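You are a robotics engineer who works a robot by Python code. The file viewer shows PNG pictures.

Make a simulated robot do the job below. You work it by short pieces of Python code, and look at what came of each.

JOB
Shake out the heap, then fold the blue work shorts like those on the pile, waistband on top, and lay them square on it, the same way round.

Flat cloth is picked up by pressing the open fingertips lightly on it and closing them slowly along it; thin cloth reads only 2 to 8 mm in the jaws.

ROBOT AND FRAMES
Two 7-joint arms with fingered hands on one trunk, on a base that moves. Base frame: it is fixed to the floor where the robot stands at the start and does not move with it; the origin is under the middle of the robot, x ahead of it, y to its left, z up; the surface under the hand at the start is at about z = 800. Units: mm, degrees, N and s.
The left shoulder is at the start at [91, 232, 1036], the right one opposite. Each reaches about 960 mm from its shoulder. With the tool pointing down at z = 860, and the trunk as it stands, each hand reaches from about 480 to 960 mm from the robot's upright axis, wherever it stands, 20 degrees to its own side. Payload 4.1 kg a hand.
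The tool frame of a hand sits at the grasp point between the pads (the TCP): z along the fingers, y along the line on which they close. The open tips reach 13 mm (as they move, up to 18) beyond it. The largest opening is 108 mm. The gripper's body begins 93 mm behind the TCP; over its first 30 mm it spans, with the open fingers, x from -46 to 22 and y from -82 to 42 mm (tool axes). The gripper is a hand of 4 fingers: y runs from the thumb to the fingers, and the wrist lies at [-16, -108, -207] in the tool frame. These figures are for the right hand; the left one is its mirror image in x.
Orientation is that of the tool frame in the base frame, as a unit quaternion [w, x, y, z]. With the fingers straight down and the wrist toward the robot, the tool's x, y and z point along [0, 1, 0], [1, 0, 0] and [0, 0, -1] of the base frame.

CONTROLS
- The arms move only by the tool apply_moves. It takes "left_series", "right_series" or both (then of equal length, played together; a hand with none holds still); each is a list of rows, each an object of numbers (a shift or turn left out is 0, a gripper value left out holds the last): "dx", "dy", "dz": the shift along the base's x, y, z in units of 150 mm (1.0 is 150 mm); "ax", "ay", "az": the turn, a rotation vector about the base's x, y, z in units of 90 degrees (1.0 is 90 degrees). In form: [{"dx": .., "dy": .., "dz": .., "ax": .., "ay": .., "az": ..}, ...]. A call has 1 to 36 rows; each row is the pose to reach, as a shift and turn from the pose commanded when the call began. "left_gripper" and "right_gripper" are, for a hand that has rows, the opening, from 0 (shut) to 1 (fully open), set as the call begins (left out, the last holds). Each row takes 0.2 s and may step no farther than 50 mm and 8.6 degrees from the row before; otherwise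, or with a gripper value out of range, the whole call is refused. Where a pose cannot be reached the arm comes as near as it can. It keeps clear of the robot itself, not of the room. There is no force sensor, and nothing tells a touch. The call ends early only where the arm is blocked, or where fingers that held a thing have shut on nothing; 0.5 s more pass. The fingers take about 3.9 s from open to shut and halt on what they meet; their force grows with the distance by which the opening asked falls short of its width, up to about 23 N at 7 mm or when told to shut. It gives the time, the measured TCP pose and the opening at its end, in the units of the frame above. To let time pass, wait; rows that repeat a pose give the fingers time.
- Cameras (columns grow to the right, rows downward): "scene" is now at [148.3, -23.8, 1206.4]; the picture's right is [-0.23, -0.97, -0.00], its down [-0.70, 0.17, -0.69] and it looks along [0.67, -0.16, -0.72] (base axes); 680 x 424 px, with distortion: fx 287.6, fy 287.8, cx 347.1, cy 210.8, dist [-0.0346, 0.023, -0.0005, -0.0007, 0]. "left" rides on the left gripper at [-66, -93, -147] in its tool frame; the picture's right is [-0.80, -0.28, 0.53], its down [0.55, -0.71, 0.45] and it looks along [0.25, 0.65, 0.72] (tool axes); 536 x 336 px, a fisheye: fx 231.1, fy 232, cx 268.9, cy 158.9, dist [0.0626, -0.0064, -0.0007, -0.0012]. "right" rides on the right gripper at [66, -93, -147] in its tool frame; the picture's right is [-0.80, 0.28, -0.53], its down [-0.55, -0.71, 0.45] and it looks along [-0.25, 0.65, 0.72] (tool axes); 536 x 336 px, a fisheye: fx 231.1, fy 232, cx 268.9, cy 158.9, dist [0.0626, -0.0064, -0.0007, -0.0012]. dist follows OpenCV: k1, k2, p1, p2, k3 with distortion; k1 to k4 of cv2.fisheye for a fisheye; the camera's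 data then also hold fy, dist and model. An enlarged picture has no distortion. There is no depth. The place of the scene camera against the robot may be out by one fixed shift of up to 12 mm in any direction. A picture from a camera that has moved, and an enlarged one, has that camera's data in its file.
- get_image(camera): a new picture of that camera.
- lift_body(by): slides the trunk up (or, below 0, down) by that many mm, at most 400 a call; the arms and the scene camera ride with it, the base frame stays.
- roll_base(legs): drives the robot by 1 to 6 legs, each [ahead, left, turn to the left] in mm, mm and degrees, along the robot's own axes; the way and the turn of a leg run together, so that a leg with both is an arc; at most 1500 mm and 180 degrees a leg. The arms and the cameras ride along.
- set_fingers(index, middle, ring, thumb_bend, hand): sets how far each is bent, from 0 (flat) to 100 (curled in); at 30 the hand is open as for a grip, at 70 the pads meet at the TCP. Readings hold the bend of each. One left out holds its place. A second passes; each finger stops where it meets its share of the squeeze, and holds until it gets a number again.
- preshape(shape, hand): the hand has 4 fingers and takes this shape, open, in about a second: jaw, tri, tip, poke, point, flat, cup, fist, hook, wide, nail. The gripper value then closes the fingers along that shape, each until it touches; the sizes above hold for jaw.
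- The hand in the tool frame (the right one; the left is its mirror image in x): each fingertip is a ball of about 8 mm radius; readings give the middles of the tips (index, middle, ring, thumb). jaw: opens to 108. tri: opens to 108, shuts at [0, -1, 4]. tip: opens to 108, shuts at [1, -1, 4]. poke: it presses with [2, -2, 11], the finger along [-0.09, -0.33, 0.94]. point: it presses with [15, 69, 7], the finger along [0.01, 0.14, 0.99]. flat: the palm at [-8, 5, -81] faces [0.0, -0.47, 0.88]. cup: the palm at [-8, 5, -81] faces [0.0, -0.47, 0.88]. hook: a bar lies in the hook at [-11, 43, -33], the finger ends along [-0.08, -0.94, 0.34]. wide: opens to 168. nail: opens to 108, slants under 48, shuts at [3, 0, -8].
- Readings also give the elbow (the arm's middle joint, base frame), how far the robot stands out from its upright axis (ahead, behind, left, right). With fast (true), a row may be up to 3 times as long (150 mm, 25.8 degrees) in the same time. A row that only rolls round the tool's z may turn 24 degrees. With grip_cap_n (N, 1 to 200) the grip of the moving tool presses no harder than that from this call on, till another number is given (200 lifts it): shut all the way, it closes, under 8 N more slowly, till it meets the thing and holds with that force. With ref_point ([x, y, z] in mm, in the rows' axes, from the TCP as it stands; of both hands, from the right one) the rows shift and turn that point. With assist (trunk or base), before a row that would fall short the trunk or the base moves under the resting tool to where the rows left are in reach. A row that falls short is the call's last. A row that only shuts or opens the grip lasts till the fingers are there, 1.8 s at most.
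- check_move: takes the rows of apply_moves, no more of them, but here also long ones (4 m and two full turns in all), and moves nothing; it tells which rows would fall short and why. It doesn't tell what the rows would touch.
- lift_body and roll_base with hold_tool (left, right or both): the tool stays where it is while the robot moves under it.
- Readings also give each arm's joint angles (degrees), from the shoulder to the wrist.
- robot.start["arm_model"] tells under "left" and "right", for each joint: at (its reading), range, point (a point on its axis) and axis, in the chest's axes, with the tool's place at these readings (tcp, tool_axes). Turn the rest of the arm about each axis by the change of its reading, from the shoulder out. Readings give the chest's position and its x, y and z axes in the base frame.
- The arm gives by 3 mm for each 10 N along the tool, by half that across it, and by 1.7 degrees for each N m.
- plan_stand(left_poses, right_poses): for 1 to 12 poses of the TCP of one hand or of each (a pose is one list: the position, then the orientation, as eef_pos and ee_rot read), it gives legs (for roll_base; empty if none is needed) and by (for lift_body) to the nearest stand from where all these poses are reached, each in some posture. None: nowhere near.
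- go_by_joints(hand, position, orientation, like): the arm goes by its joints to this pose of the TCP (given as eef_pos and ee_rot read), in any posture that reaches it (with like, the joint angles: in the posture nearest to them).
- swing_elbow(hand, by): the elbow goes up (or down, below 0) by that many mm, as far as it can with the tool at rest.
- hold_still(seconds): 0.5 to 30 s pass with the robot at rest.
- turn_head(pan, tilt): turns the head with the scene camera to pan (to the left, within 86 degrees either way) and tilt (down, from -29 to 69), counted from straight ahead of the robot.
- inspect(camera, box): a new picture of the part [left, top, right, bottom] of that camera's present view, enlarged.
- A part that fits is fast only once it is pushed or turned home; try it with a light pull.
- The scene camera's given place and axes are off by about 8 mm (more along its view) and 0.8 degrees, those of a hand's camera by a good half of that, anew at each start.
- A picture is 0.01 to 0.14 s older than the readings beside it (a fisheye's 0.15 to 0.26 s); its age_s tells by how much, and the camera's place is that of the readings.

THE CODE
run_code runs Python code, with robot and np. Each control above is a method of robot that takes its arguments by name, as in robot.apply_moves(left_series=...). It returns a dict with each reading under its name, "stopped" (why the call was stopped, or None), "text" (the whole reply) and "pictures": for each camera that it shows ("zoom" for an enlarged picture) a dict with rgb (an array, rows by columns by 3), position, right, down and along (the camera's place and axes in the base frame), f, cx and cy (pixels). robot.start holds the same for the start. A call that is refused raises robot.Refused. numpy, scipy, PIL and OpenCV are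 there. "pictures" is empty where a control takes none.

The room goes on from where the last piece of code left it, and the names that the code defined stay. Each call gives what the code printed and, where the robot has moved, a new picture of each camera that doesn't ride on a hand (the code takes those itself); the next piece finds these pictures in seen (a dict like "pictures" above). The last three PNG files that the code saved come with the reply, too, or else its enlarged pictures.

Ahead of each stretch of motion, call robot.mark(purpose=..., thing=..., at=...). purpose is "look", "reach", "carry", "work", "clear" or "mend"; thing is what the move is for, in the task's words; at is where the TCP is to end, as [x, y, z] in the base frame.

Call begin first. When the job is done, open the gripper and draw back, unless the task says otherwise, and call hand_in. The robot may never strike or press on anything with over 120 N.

Request:
begin()

```text
The code runs in /workdir/runs/start0.
time_s: 0.0
left_eef_pos: [688.8, 89.9, 1114.6]
left_ee_rot: [0.0, 0.707, 0.707, 0.0]
left_opening: 107.6
left_shape: jaw
left_bend: [30.0, 30.0, 30.0, 30.0]
left_fingertips: [[-8.9, 60.7, 4.0], [10.2, 62.4, 4.7], [28.2, 61.3, -0.1], [7.1, -61.0, 2.6]]
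left_joint angles: [101.3, 48.2, -57.9, 96.1, 75.6, -97.0, 67.2]
left_elbow: [423.0, 374.0, 1168.0]
right_eef_pos: [555.9, -425.3, 1058.8]
right_ee_rot: [-0.001, 0.707, 0.707, 0.0]
right_opening: 107.9
right_shape: jaw
right_bend: [30.0, 30.0, 30.0, 30.0]
right_fingertips: [[8.7, 61.4, 3.6], [-10.7, 62.2, 3.8], [-28.2, 61.8, 0.4], [-6.9, -60.6, 2.1]]
right_joint angles: [50.2, 84.3, -7.7, 118.7, 84.1, -97.6, 43.2]
right_elbow: [224.0, -594.0, 1052.0]
trunk travel left (down, up): [-518.0, 422.0]
robot x, y, heading: [2.3, -0.5, -0.0]
stands out: [770.0, 290.0, 440.0, 670.0]
chest position: [4.1, -1.3, 1011.4]
chest axes: [[1.0, 0.0002, -0.004], [-0.0002, 1.0, 0.0013], [0.004, -0.0013, 1.0]]
head pan, tilt: [-13.4, 46.1]
at 0 s; pictures: scene
```

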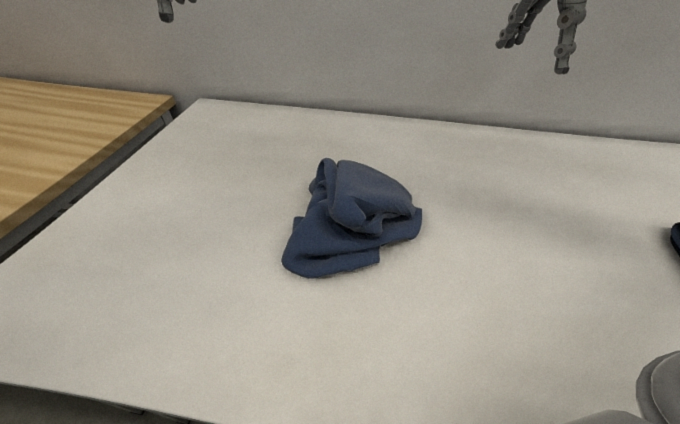

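```python
import numpy as np, cv2
from PIL import Image
print(robot.start.keys())
P={}
for c in ['scene','left','right']:
    r=robot.get_image(camera=c); P[c]=r['pictures'][c]
    print(c,{k:v for k,v in P[c].items() if k!='rgb'})
    Image.fromarray(P[c]['rgb']).resize((P[c]['rgb'].shape[1]*2,P[c]['rgb'].shape[0]*2),Image.LANCZOS).save(f'{c}.png')
print(robot.start['arm_model'])
```

```text
dict_keys(['stopped', 'text', 'time_s', 'left_eef_pos', 'left_ee_rot', 'left_opening', 'left_shape', 'left_bend', 'left_fingertips', 'left_joint angles', 'left_elbow', 'right_eef_pos', 'right_ee_rot', 'right_opening', 'right_shape', 'right_bend', 'right_fingertips', 'right_joint angles', 'right_elbow', 'trunk travel left (down, up)', 'robot x, y, heading', 'stands out', 'chest position', 'chest axes', 'head pan, tilt', 'pictures', 'arm_model'])
scene {'position': array([ 148.3,  -23.8, 1206.4]), 'right': array([-2.315e-01, -9.728e-01, -4.000e-04]), 'down': array([-0.7035,  0.1677, -0.6907]), 'along': array([ 0.672 , -0.1596, -0.7232]), 'f': 287.6, 'cx': 347.1, 'cy': 210.8, 'fy': 287.8, 'dist': array([-0.0346,  0.023 , -0.0005, -0.0007,  0.    ]), 'model': 'radial', 'age_s': 0.114}
left {'position': array([ 596.7,   25.4, 1263. ]), 'right': array([-0.2834, -0.7976, -0.5324]), 'down': array([-0.7061,  0.5492, -0.4469]), 'along': array([ 0.6489,  0.2493, -0.7188]), 'f': 231.1, 'cx': 268.9, 'cy': 158.9, 'fy': 232.0, 'dist': array([ 0.0626, -0.0064, -0.0007, -0.0012]), 'model': 'fisheye', 'age_s': 0.19}
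right {'position': array([ 463.9, -359.2, 1206.3]), 'right': array([ 0.2845, -0.798 ,  0.5314]), 'down': array([-0.7063, -0.5492, -0.4467]), 'along': array([ 0.6483, -0.2482, -0.7198]), 'f': 231.1, 'cx': 268.9, 'cy': 158.9, 'fy': 232.0, 'dist': array([ 0.0626, -0.0064, -0.0007, -0.0012]), 'model': 'fisheye', 'age_s': 0.248}
{'left': {'at': [101.31, 48.22, -57.9, 96.15, 75.56, -96.97, 67.23], 'range': [[-66.0, 170.0], [-23.0, 147.0], [-147.0, 147.0], [2.0, 144.0], [-164.0, 164.0], [-115.0, 115.0], [-172.0, 172.0]], 'point': [[65.9, 167.0, 0.3], [87.2, 232.9, 25.2], [183.5, 283.8, 61.5], [418.6, 375.1, 157.6], [470.4, 289.4, 203.8], [569.9, 109.3, 314.8], [603.3, 109.3, 271.1]], 'axis': [[0.0012, -0.9557, -0.2943], [-0.1999, -0.2885, 0.9364], [-0.839, -0.4432, -0.3157], [0.4382, -0.2066, -0.8748], [-0.2307, 0.9148, -0.3316], [-0.732, -0.3878, -0.5602], [-0.6083, 0.0017, 0.7937]], 'slides': [False, False, False, False, False, False, False], 'tcp': [679.8, 92.7, 108.8], 'tool_axes': [[0.0004, 1.0, -0.0019], [1.0, -0.0004, 0.0082], [0.0082, -0.0019, -1.0]]}, 'right': {'at': [50.17, 84.3, -7.71, 118.73, 84.07, -97.58, 43.22], 'range': [[-66.0, 170.0], [-23.0, 147.0], [-147.0, 147.0], [2.0, 144.0], [-164.0, 164.0], [-115.0, 115.0], [-172.0, 172.0]], 'point': [[65.9, -164.3, 0.8], [82.6, -235.6, 8.4], [116.9, -345.1, 12.6], [219.9, -592.8, 42.6], [291.3, -543.6, 110.6], [437.7, -438.5, 259.5], [471.1, -438.5, 215.8]], 'axis': [[-0.0012, -0.9549, 0.2968], [-0.6375, -0.2279, -0.736], [0.2986, -0.9537, 0.0367], [-0.6183, -0.1639, 0.7686], [0.494, 0.6796, 0.5424], [0.5441, -0.7282, 0.4168], [0.6071, -0.0012, -0.7946]], 'slides': [False, False, False, False, False, False, False], 'tcp': [547.3, -422.6, 53.3], 'tool_axes': [[0.0, 1.0, -0.0015], [1.0, 0.0, 0.0067], [0.0067, -0.0015, -1.0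]]}}
at 0 s; pictures: scene.png, left.png, right.png
```

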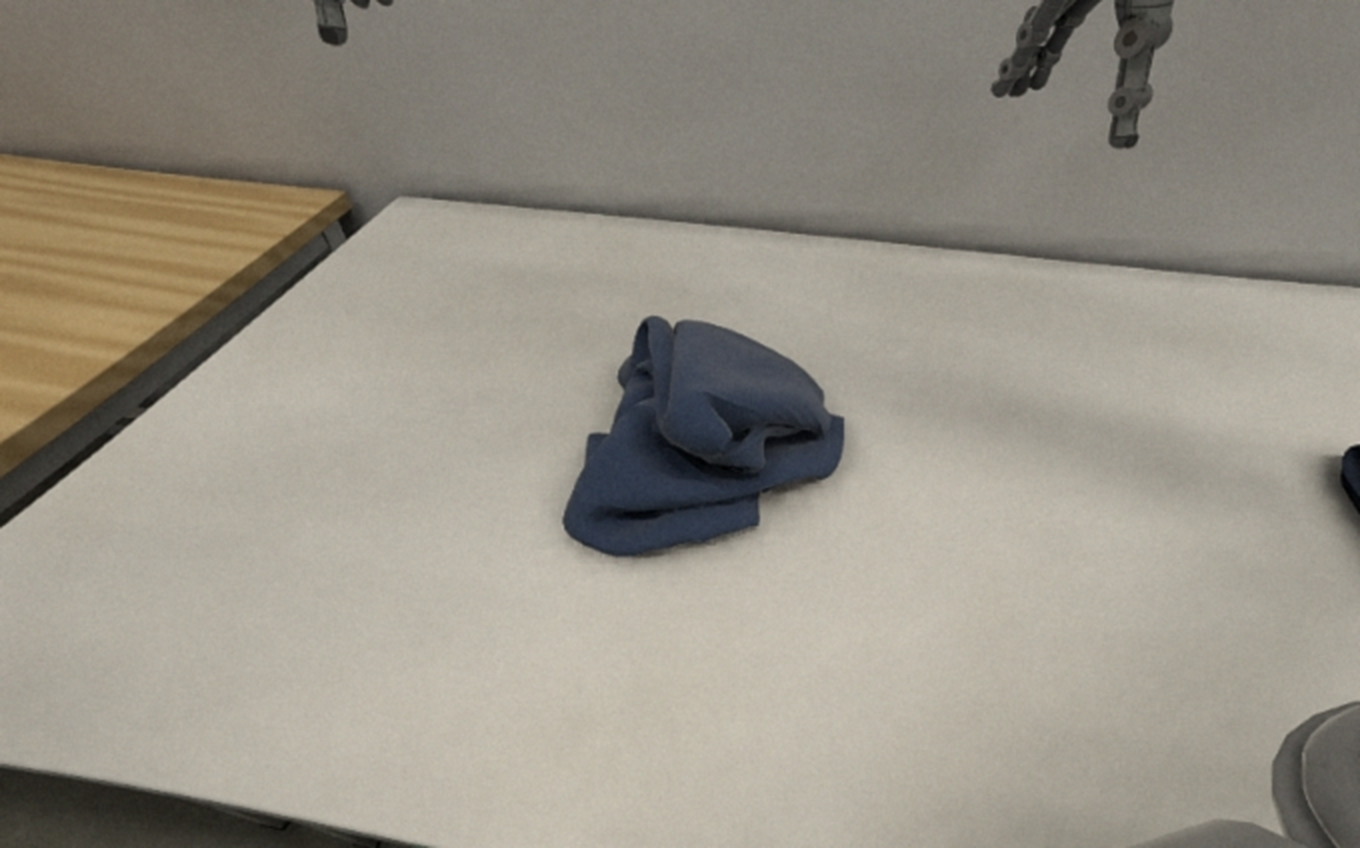

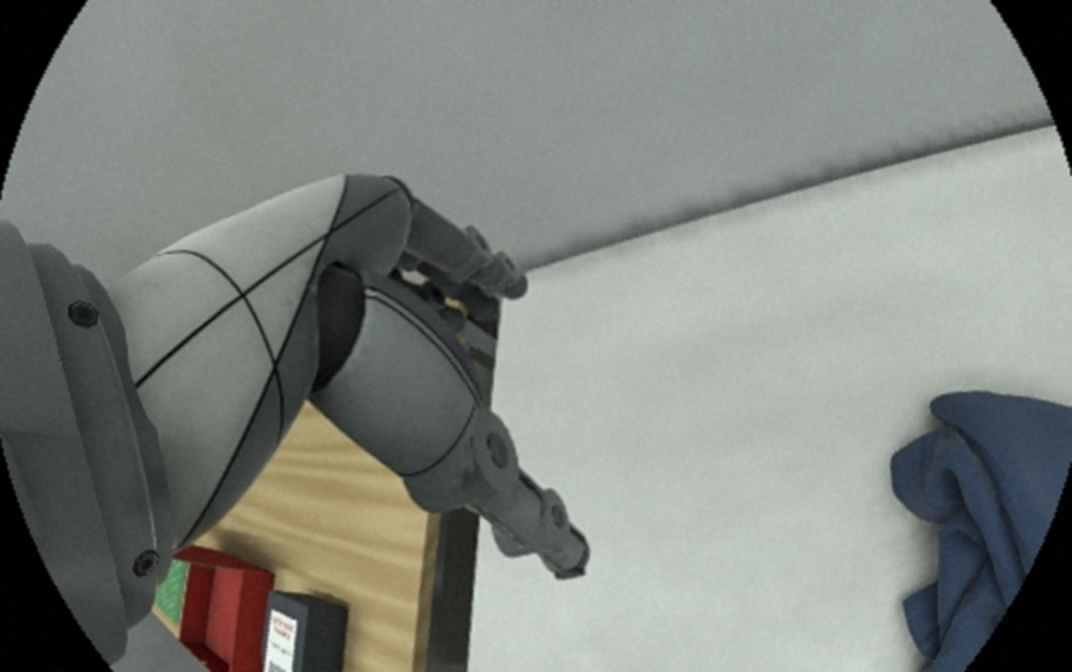

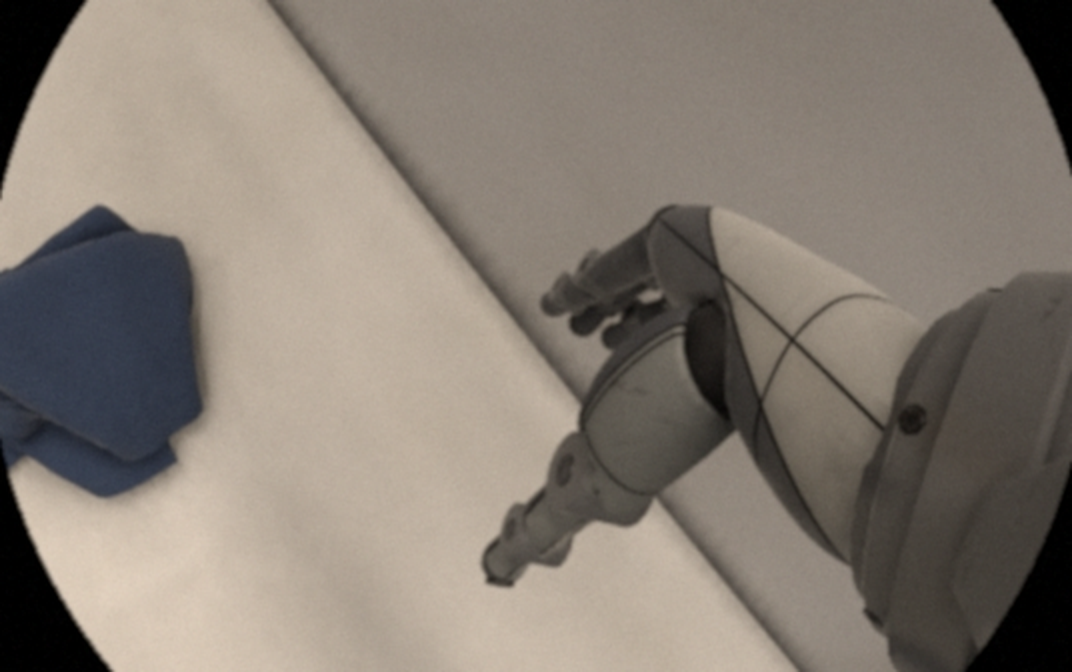

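```python
from scipy.spatial.transform import Rotation as Rot
def ray(p,u,v):
    K=np.array([[p['f'],0,p['cx']],[0,p.get('fy',p['f']),p['cy']],[0,0,1.]])
    pt=np.array([[[u,v]]],float)
    if p.get('model')=='fisheye':
        x,y=cv2.fisheye.undistortPoints(pt,K,np.array(p['dist'],float))[0,0]
    elif p.get('dist') is not None:
        x,y=cv2.undistortPoints(pt,K,np.array(p['dist'],float))[0,0]
    else:
        x,y=(u-p['cx'])/K[0,0],(v-p['cy'])/K[1,1]
    d=x*np.array(p['right'])+y*np.array(p['down'])+np.array(p['along'])
    return d/np.linalg.norm(d)
def onz(p,u,v,z=800):
    d=ray(p,u,v);o=np.array(p['position']);return o+d*(z-o[2])/d[2]
def proj(p,X):
    X=np.atleast_2d(np.array(X,float))-np.array(p['position'])
    x=X@np.array(p['right']);y=X@np.array(p['down']);z=X@np.array(p['along'])
    f=p['f'];fy=p.get('fy',f)
    if p.get('model')=='fisheye':
        r=np.hypot(x,y);th=np.arctan2(r,z);k=p['dist']
        td=th*(1+k[0]*th**2+k[1]*th**4+k[2]*th**6+k[3]*th**8);s=td/np.maximum(r,1e-9)
        u=f*x*s+p['cx'];v=fy*y*s+p['cy']; bad=th>1.4
    else:
        bad=z<=1; z=np.where(bad,1,z)
        a=x/z;b=y/z
        if p.get('dist') is not None:
            k=p['dist'];r2=a*a+b*b;g=1+k[0]*r2+k[1]*r2**2
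            a,b=a*g+2*k[2]*a*b+k[3]*(r2+2*a*a), b*g+k[2]*(r2+2*b*b)+2*k[3]*a*b
        u=f*a+p['cx'];v=fy*b+p['cy']
    u=np.where(bad,-999,u);v=np.where(bad,-999,v)
    return np.stack([u,v],1)
def tri(obs):
    A=np.zeros((3,3));b=np.zeros(3)
    for p,u,v in obs:
        d=ray(p,u,v);M=np.eye(3)-np.outer(d,d);A+=M;b+=M@np.array(p['position'])
    X=np.linalg.solve(A,b)
    res=[np.linalg.norm(np.cross(X-np.array(p['position']),ray(p,u,v))) for p,u,v in obs]
    return X.round(1),np.round(res,1)
def bright(im,g=0.6):
    return (255*(im/255.)**g).clip(0,255).astype(np.uint8)
def ortho(p,x0,x1,y0,y1,z=800,s=1.5,name=None,g=0.65,grid=50):
    # top view: up=+x, left=+y
    H=int((x1-x0)*s);W=int((y1-y0)*s)
    xs=x1-(np.arange(H)+.5)/s;ys=y1-(np.arange(W)+.5)/s
    XX,YY=np.meshgrid(xs,ys,indexing='ij')
    uv=proj(p,np.stack([XX.ravel(),YY.ravel(),np.full(XX.size,z)],1)).astype(np.float32)
    im=cv2.remap(p['rgb'],uv[:,0].reshape(H,W),uv[:,1].reshape(H,W),cv2.INTER_CUBIC)
    im=np.ascontiguousarray(bright(im,g))
    if grid:
        ov=im.copy()
        for x in range(int(np.ceil(x0/grid))*grid,int(x1)+1,grid):
            r=int((x1-x)*s);cv2.line(ov,(0,r),(W,r),(255,255,0),1)
        for y in range(int(np.ceil(y0/grid))*grid,int(y1)+1,grid):
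            c=int((y1-y)*s);cv2.line(ov,(c,0),(c,H),(255,255,0),1)
        im=cv2.addWeighted(ov,0.25,im,0.75,0)
        for x in range(int(np.ceil(x0/grid))*grid,int(x1)+1,grid):
            cv2.putText(im,str(x),(2,int((x1-x)*s)+4),0,0.4,(255,0,0),1)
        for y in range(int(np.ceil(y0/grid))*grid,int(y1)+1,grid):
            cv2.putText(im,str(y),(int((y1-y)*s)-12,12),0,0.4,(255,0,0),1)
    if name: Image.fromarray(im).save(name)
    return im
def zoom(cam,box,name=None,g=0.6):
    p=robot.inspect(camera=cam,box=list(box))['pictures']['zoom']
    if name: Image.fromarray(bright(p['rgb'],g)).save(name)
    return p
def snap(cam,name=None,k=2,g=0.7):
    p=robot.get_image(camera=cam)['pictures'][cam]
    if name: Image.fromarray(bright(p['rgb'],g)).resize((p['rgb'].shape[1]*k,p['rgb'].shape[0]*k),Image.LANCZOS).save(name)
    return p
Z0=zoom('scene',[265,145,445,290],'z0.png')
print(Z0['rgb'].shape,{k:v for k,v in Z0.items() if k!='rgb'})
for uv in [(200,98),(680,144),(0,382),(210,423),(0,262),(675,235)]: print(uv,onz(P['scene'],*uv))
robot.mark(purpose='look',thing='pile of folded shorts',at=[555.9,-425.3,1058.8])
r=robot.turn_head(pan=-50,tilt=46)
print(r['text'])
S1=snap('scene','s1.png')
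```

```text
(423, 680, 3) {'position': array([ 148.3,  -23.8, 1206.4]), 'right': array([-2.315e-01, -9.728e-01, -4.000e-04]), 'down': array([-0.7035,  0.1677, -0.6907]), 'along': array([ 0.672 , -0.1596, -0.7232]), 'f': 835.3, 'cx': 316.5, 'cy': 191.9, 'age_s': 0.114}
(200, 98) [1114.61657637  225.60441884  800.        ]
(680, 144) [ 556.87157823 -984.14741994  800.        ]
(0, 382) [340.31513913 371.43114433 800.        ]
(210, 423) [232.85486872 118.87420233 800.        ]
(0, 262) [544.77884621 476.96225903 800.        ]
(675, 235) [ 327.92837984 -679.7724544   800.        ]
time_s: 1.4
left_eef_pos: [688.3, 90.2, 1114.8]
left_ee_rot: [-0.001, 0.707, 0.707, 0.001]
left_opening: 107.6
left_shape: jaw
left_bend: [30.0, 30.0, 30.0, 30.0]
left_fingertips: [[-8.9, 60.7, 4.0], [10.2, 62.4, 4.7], [28.2, 61.3, -0.1], [7.1, -61.0, 2.6]]
left_joint angles: [101.3, 48.2, -57.9, 96.2, 75.6, -97.1, 67.2]
left_elbow: [423.0, 374.0, 1168.0]
right_eef_pos: [555.8, -425.4, 1058.5]
right_ee_rot: [-0.001, 0.707, 0.707, 0.0]
right_opening: 107.9
right_shape: jaw
right_bend: [30.0, 30.0, 30.0, 30.0]
right_fingertips: [[8.7, 61.4, 3.6], [-10.7, 62.2, 3.8], [-28.2, 61.8, 0.4], [-6.9, -60.6, 2.1]]
right_joint angles: [50.1, 84.3, -7.7, 118.7, 84.1, -97.6, 43.2]
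right_elbow: [224.0, -594.0, 1052.0]
trunk travel left (down, up): [-518.0, 422.0]
robot x, y, heading: [2.3, -0.5, -0.0]
stands out: [770.0, 290.0, 440.0, 670.0]
chest position: [4.1, -1.4, 1011.4]
chest axes: [[1.0, 0.0002, -0.004], [-0.0002, 1.0, 0.0013], [0.004, -0.0013, 1.0]]
head pan, tilt: [-50.0, 46.1]
at 1 s; pictures: scene, z0.png, s1.png
```

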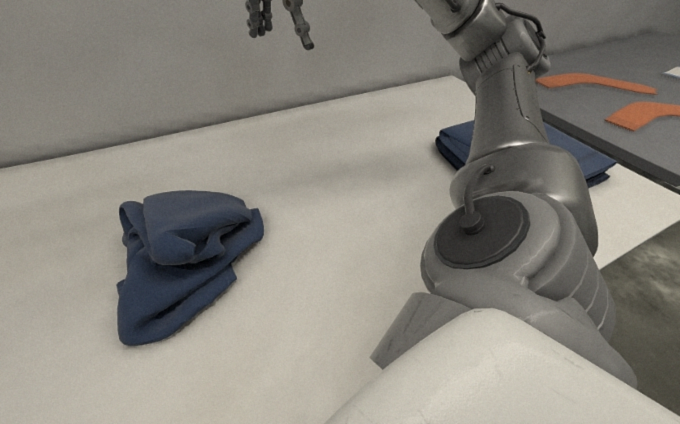

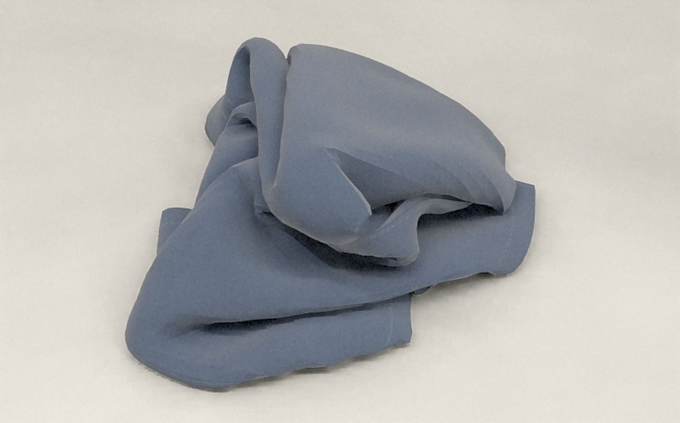

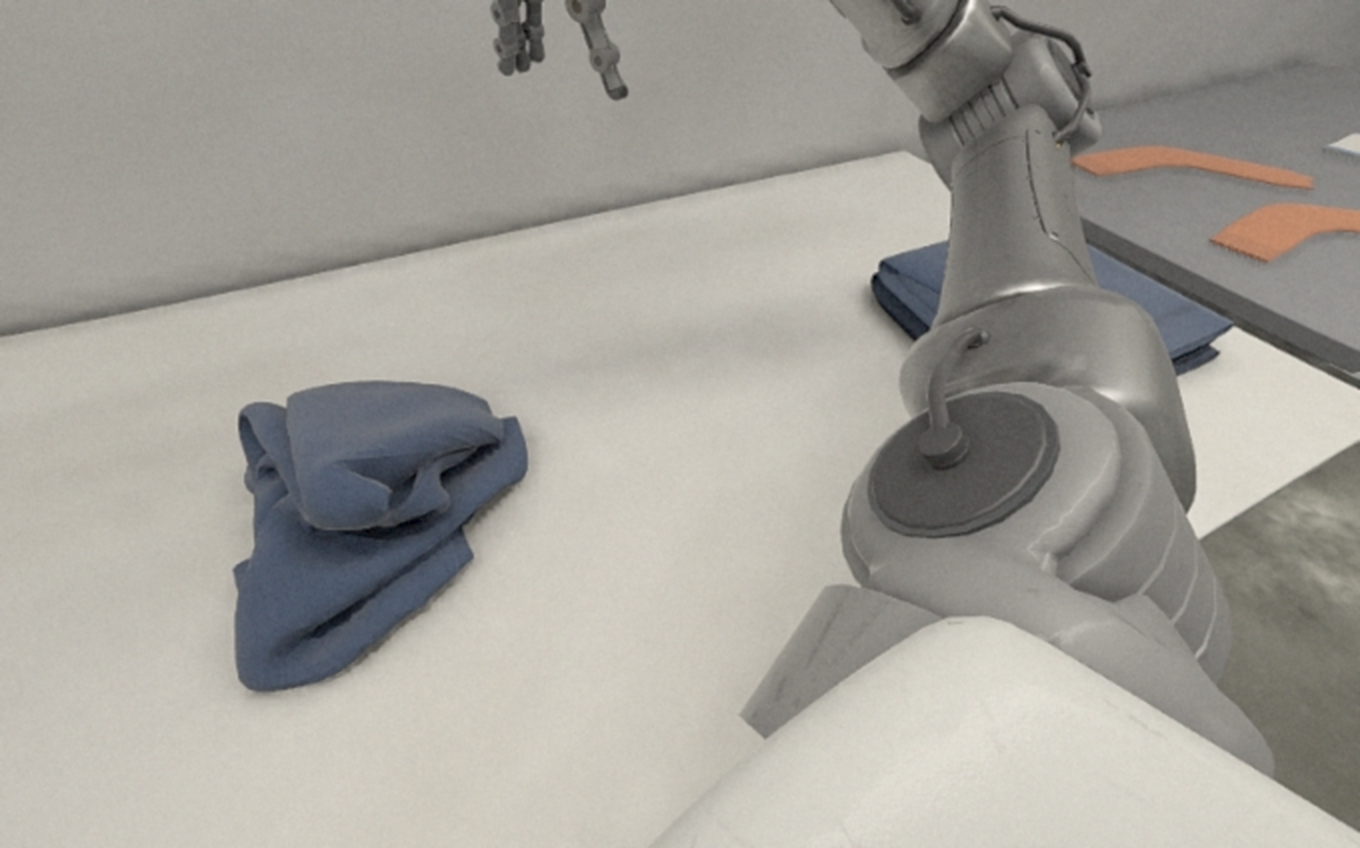

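```python
Zp1=zoom('scene',[420,105,520,185],'a.png',g=0.5)
Zp2=zoom('scene',[530,115,635,195],'b.png',g=0.5)
Zh=zoom('scene',[110,180,270,290],'c.png',g=0.55)
for uv in [(0,167),(451,76),(680,222),(600,270),(680,193),(541,108),(436,146),(616,164),(609,178)]: print(uv,onz(S1,*uv).round())
print({k:v for k,v in S1.items() if k!='rgb'})
```

```text
(0, 167) [1057.   31.  800.]
(451, 76) [  512. -1130.   800.]
(680, 222) [-138. -759.  800.]
(600, 270) [ -42. -540.  800.]
(680, 193) [-135. -863.  800.]
(541, 108) [  193. -1084.   800.]
(436, 146) [ 340. -689.  800.]
(616, 164) [ -21. -900.  800.]
(609, 178) [ -17. -829.  800.]
{'position': array([ 116.6,  -75.1, 1206.5]), 'right': array([-0.7655, -0.6435,  0.0022]), 'down': array([-0.4662,  0.5523, -0.6911]), 'along': array([ 0.4435, -0.53  , -0.7227]), 'f': 287.6, 'cx': 347.1, 'cy': 210.8, 'fy': 287.8, 'dist': array([-0.0346,  0.023 , -0.0005, -0.0007,  0.    ]), 'model': 'radial', 'age_s': 0.107}
at 1 s; pictures: a.png, b.png, c.png
```

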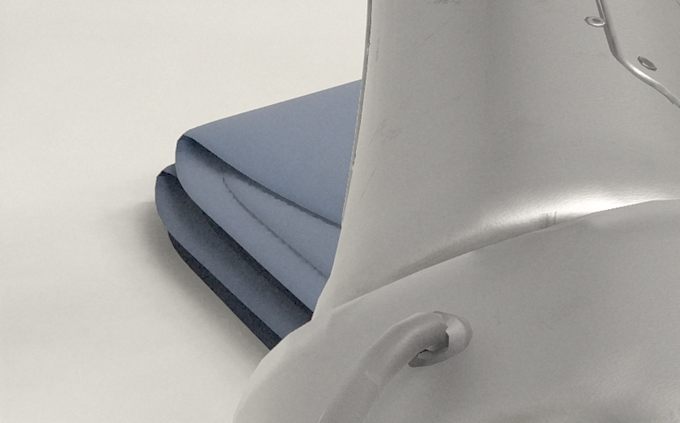

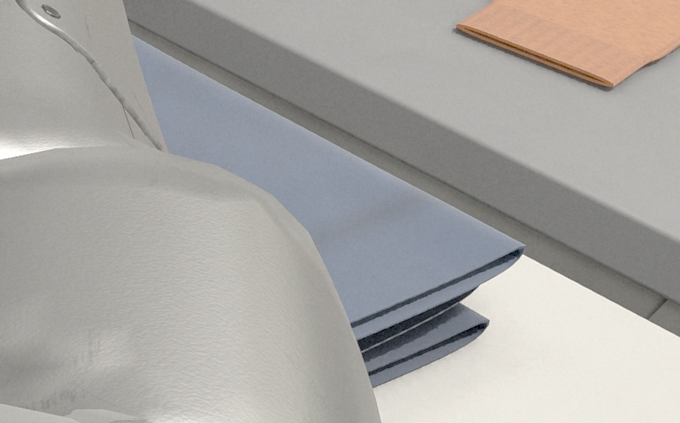

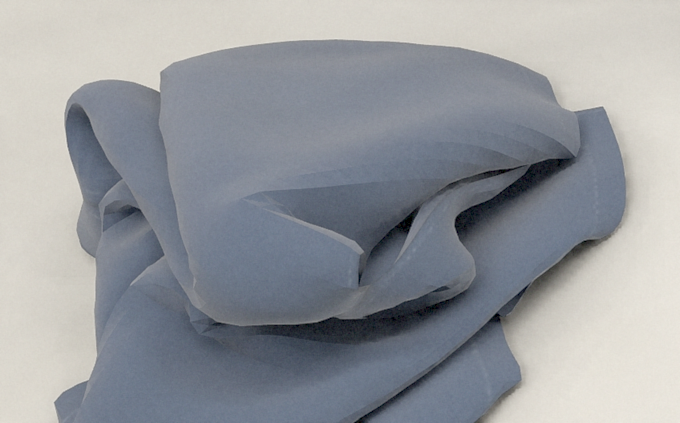

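```python
def stretch(im,lo=None,hi=None):
    g=im.astype(float); m=(g[...,2]>g[...,0]*1.08)
    if m.sum()<100: m[:]=True
    lo=np.percentile(g[m],1) if lo is None else lo; hi=np.percentile(g[m],99.7) if hi is None else hi
    return (255*((g-lo)/(hi-lo)).clip(0,1)**0.8).astype(np.uint8)
def zs(cam,box,name=None,k=2):
    p=robot.inspect(camera=cam,box=[int(b) for b in box])['pictures']['zoom']
    if name:
        im=stretch(p['rgb']); Image.fromarray(im).resize((im.shape[1]*k,im.shape[0]*k),Image.LANCZOS).save(name)
    return p
A1=zs('scene',[140,190,265,270],'a.png')
A2=zs('right',[0,95,120,255],'b.png')
A3=zs('left',[430,185,536,336],'c.png')
```

```text
at 1 s; pictures: a.png, b.png, c.png
```

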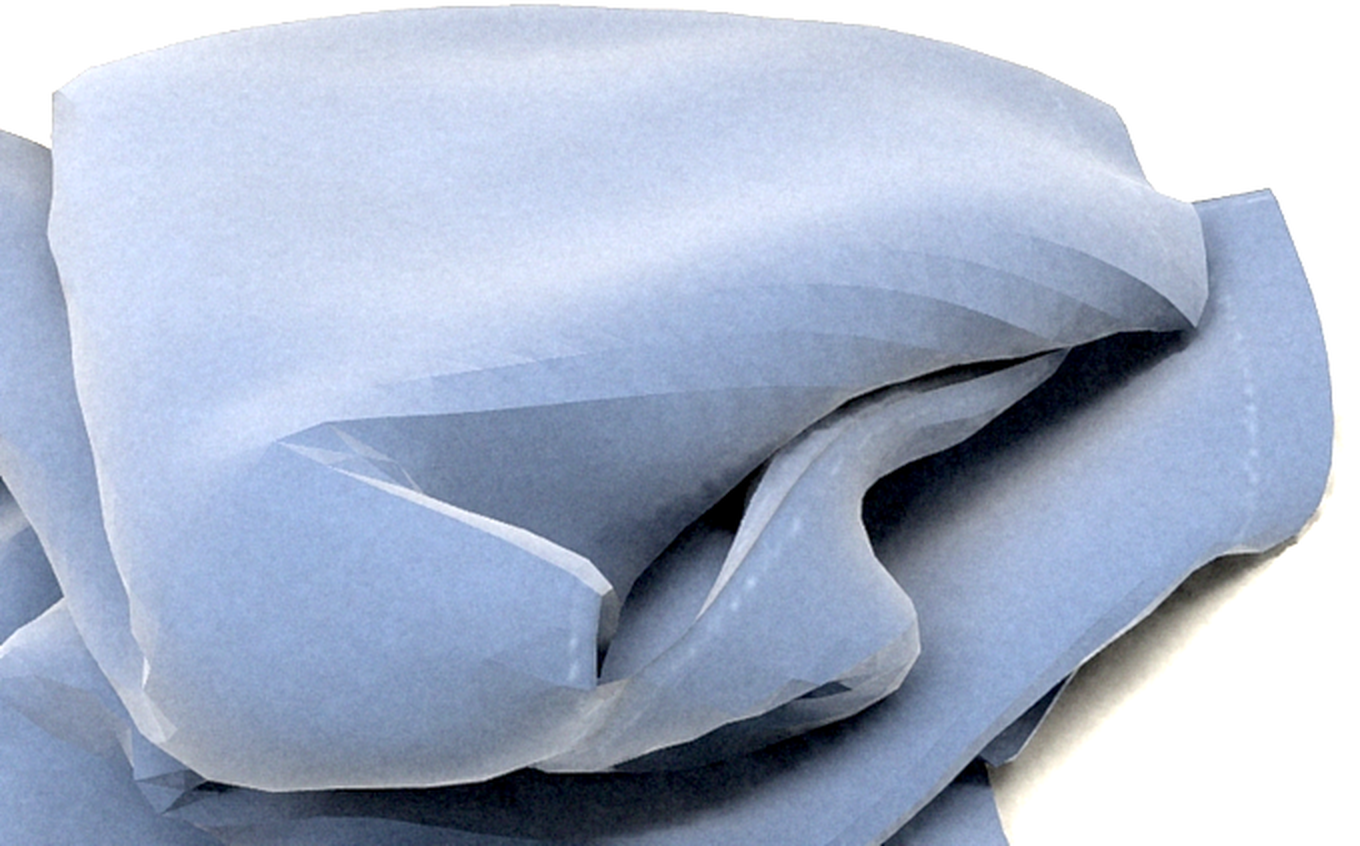

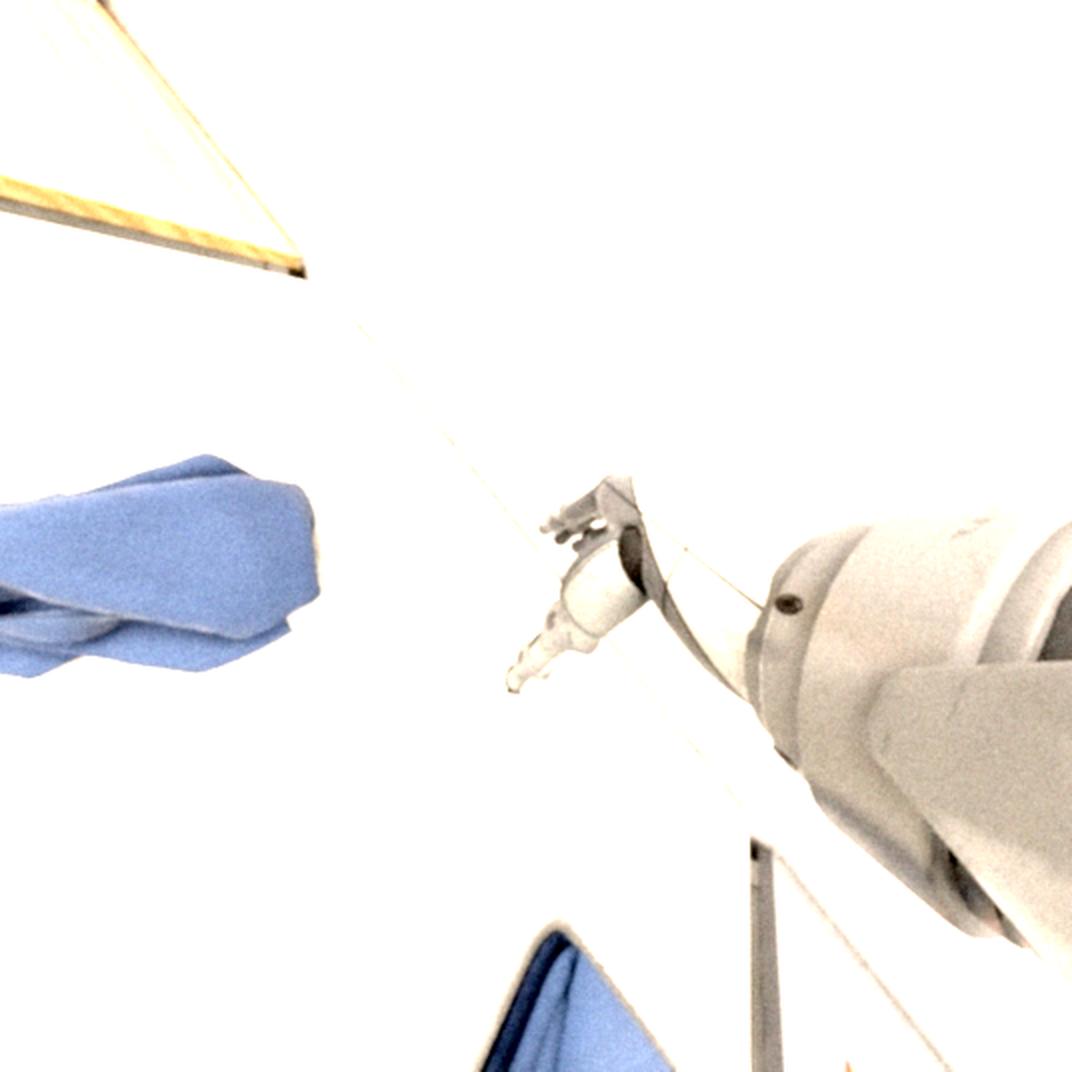

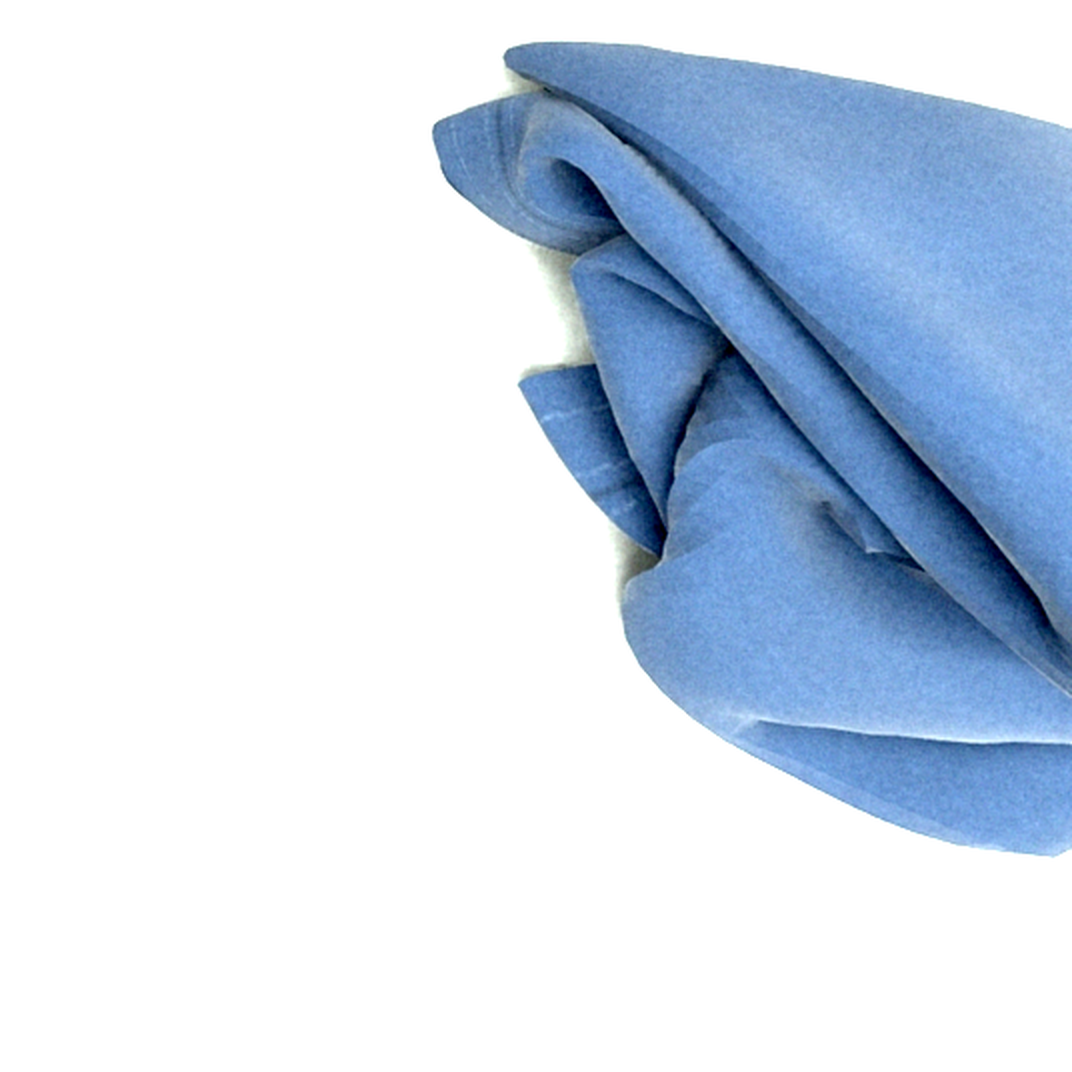

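```python
A3=zs('left',[440,205,485,270],'a.png')
A4=zs('left',[445,285,480,335],'b.png')
A5=zs('scene',[108,195,165,310],'c.png')
```

```text
at 1 s; pictures: a.png, b.png, c.png
```

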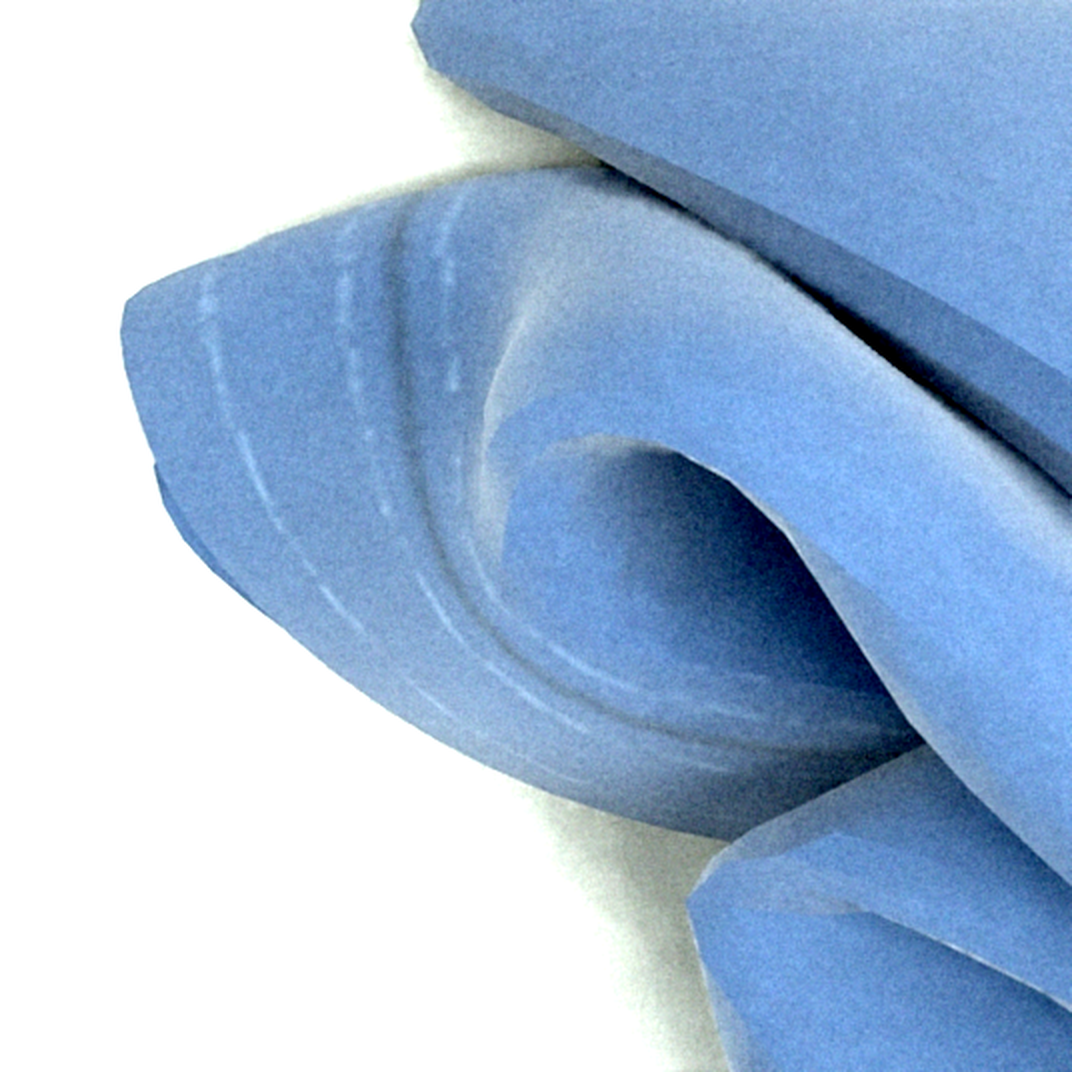

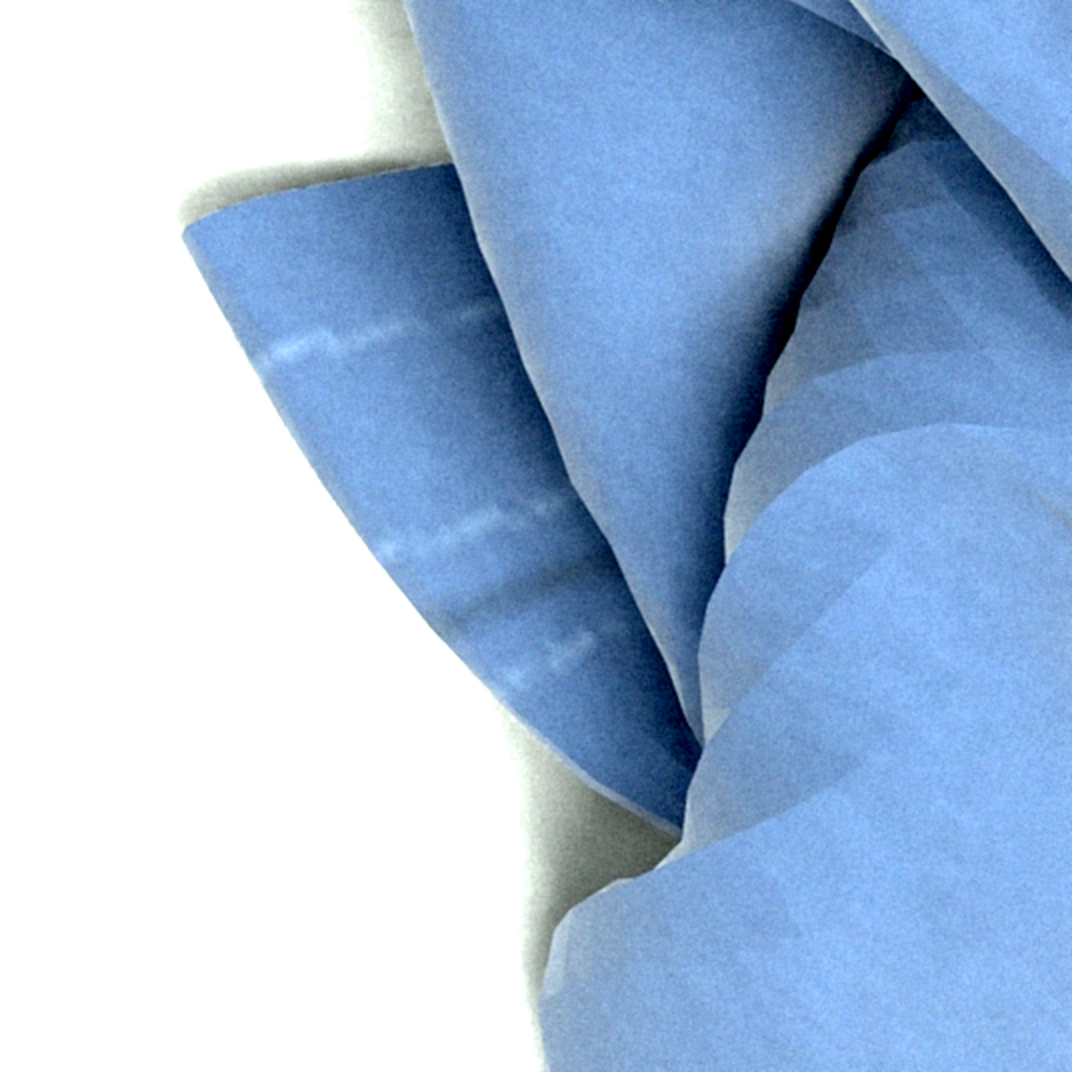

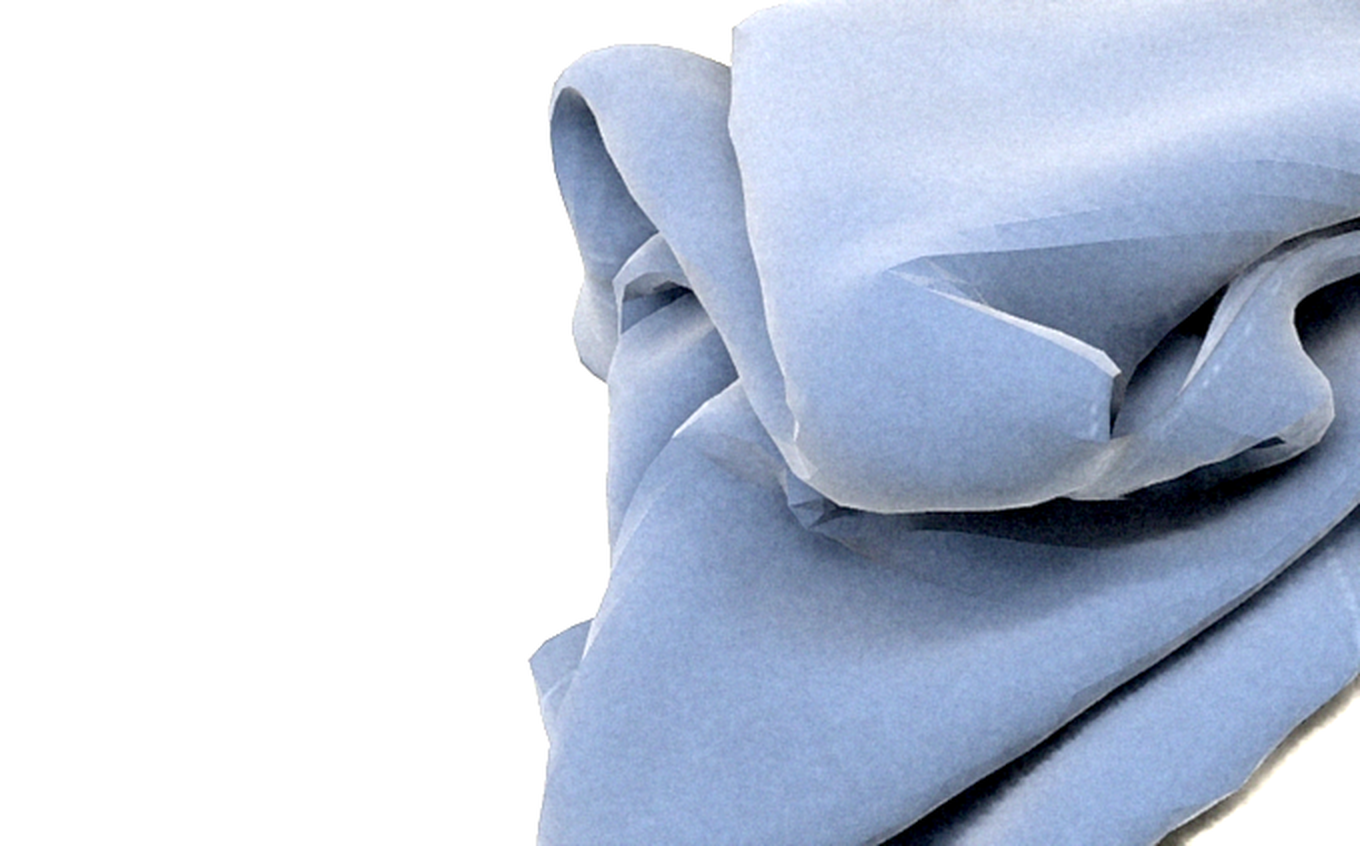

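```python
print('near corner',tri([(A4,185/2,232/2),(A5,529/2,660/2)]), onz(A4,185/2,232/2).round(), onz(A5,529/2,660/2).round())
print('far corner', onz(A3,125/2,310/2).round(), onz(A5,574/2,320/2).round(), onz(A5,580/2,360/2).round())
print('table corner', tri([(P['scene'],200,98.5),(P['left'],503/2,279/2)]))
for z in (780,800,820):
  print(z,'left cam far edge',[onz(P['left'],u/2,v/2,z).round() for u,v in [(540,267),(800,188),(1050,125)]])
  print(z,'right cam far edge',[onz(P['right'],u/2,v/2,z).round() for u,v in [(270,2),(560,372),(795,668)]])
  print(z,'scene',[onz(P['scene'],u/2,v/2,z).round() for u,v in [(400,197),(900,243),(1358,287)]])
ortho(P['scene'],400,800,-300,100,s=2.5,name='a.png')
ortho(P['left'],400,800,-300,100,s=2.5,name='b.png')
ortho(P['right'],400,800,-300,100,s=2.5,name='c.png')
```

```text
near corner (array([525.3, -16.8, 815. ]), array([0.7, 0.7])) [523. -19. 800.] [541. -14. 800.]
far corner [637. -75. 800.] [631. -58. 800.] [617. -54. 800.]
table corner (array([1138.1,  226.6,  787.7]), array([5.6, 5.6]))
780 left cam far edge [array([1118.,  158.,  780.]), array([ 960., -202.,  780.]), array([ 807., -541.,  780.])]
780 right cam far edge [array([1086.,  131.,  780.]), array([ 795., -560.,  780.]), array([  545., -1126.,   780.])]
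780 scene [array([1158.,  237.,  780.]), array([ 827., -496.,  780.]), array([  579., -1031.,   780.])]
800 left cam far edge [array([1096.,  153.,  800.]), array([ 945., -193.,  800.]), array([ 798., -518.,  800.])]
800 right cam far edge [array([1056.,  108.,  800.]), array([ 779., -550.,  800.]), array([  541., -1090.,   800.])]
800 scene [array([1111.,  225.,  800.]), array([ 795., -474.,  800.]), array([ 559., -984.,  800.])]
820 left cam far edge [array([1075.,  147.,  820.]), array([ 930., -183.,  820.]), array([ 789., -494.,  820.])]
820 right cam far edge [array([1027.,   85.,  820.]), array([ 764., -541.,  820.]), array([  538., -1054.,   820.])]
820 scene [array([1064.,  213.,  820.]), array([ 764., -452.,  820.]), array([ 539., -937.,  820.])]
at 1 s; pictures: a.png, b.png, c.png
```

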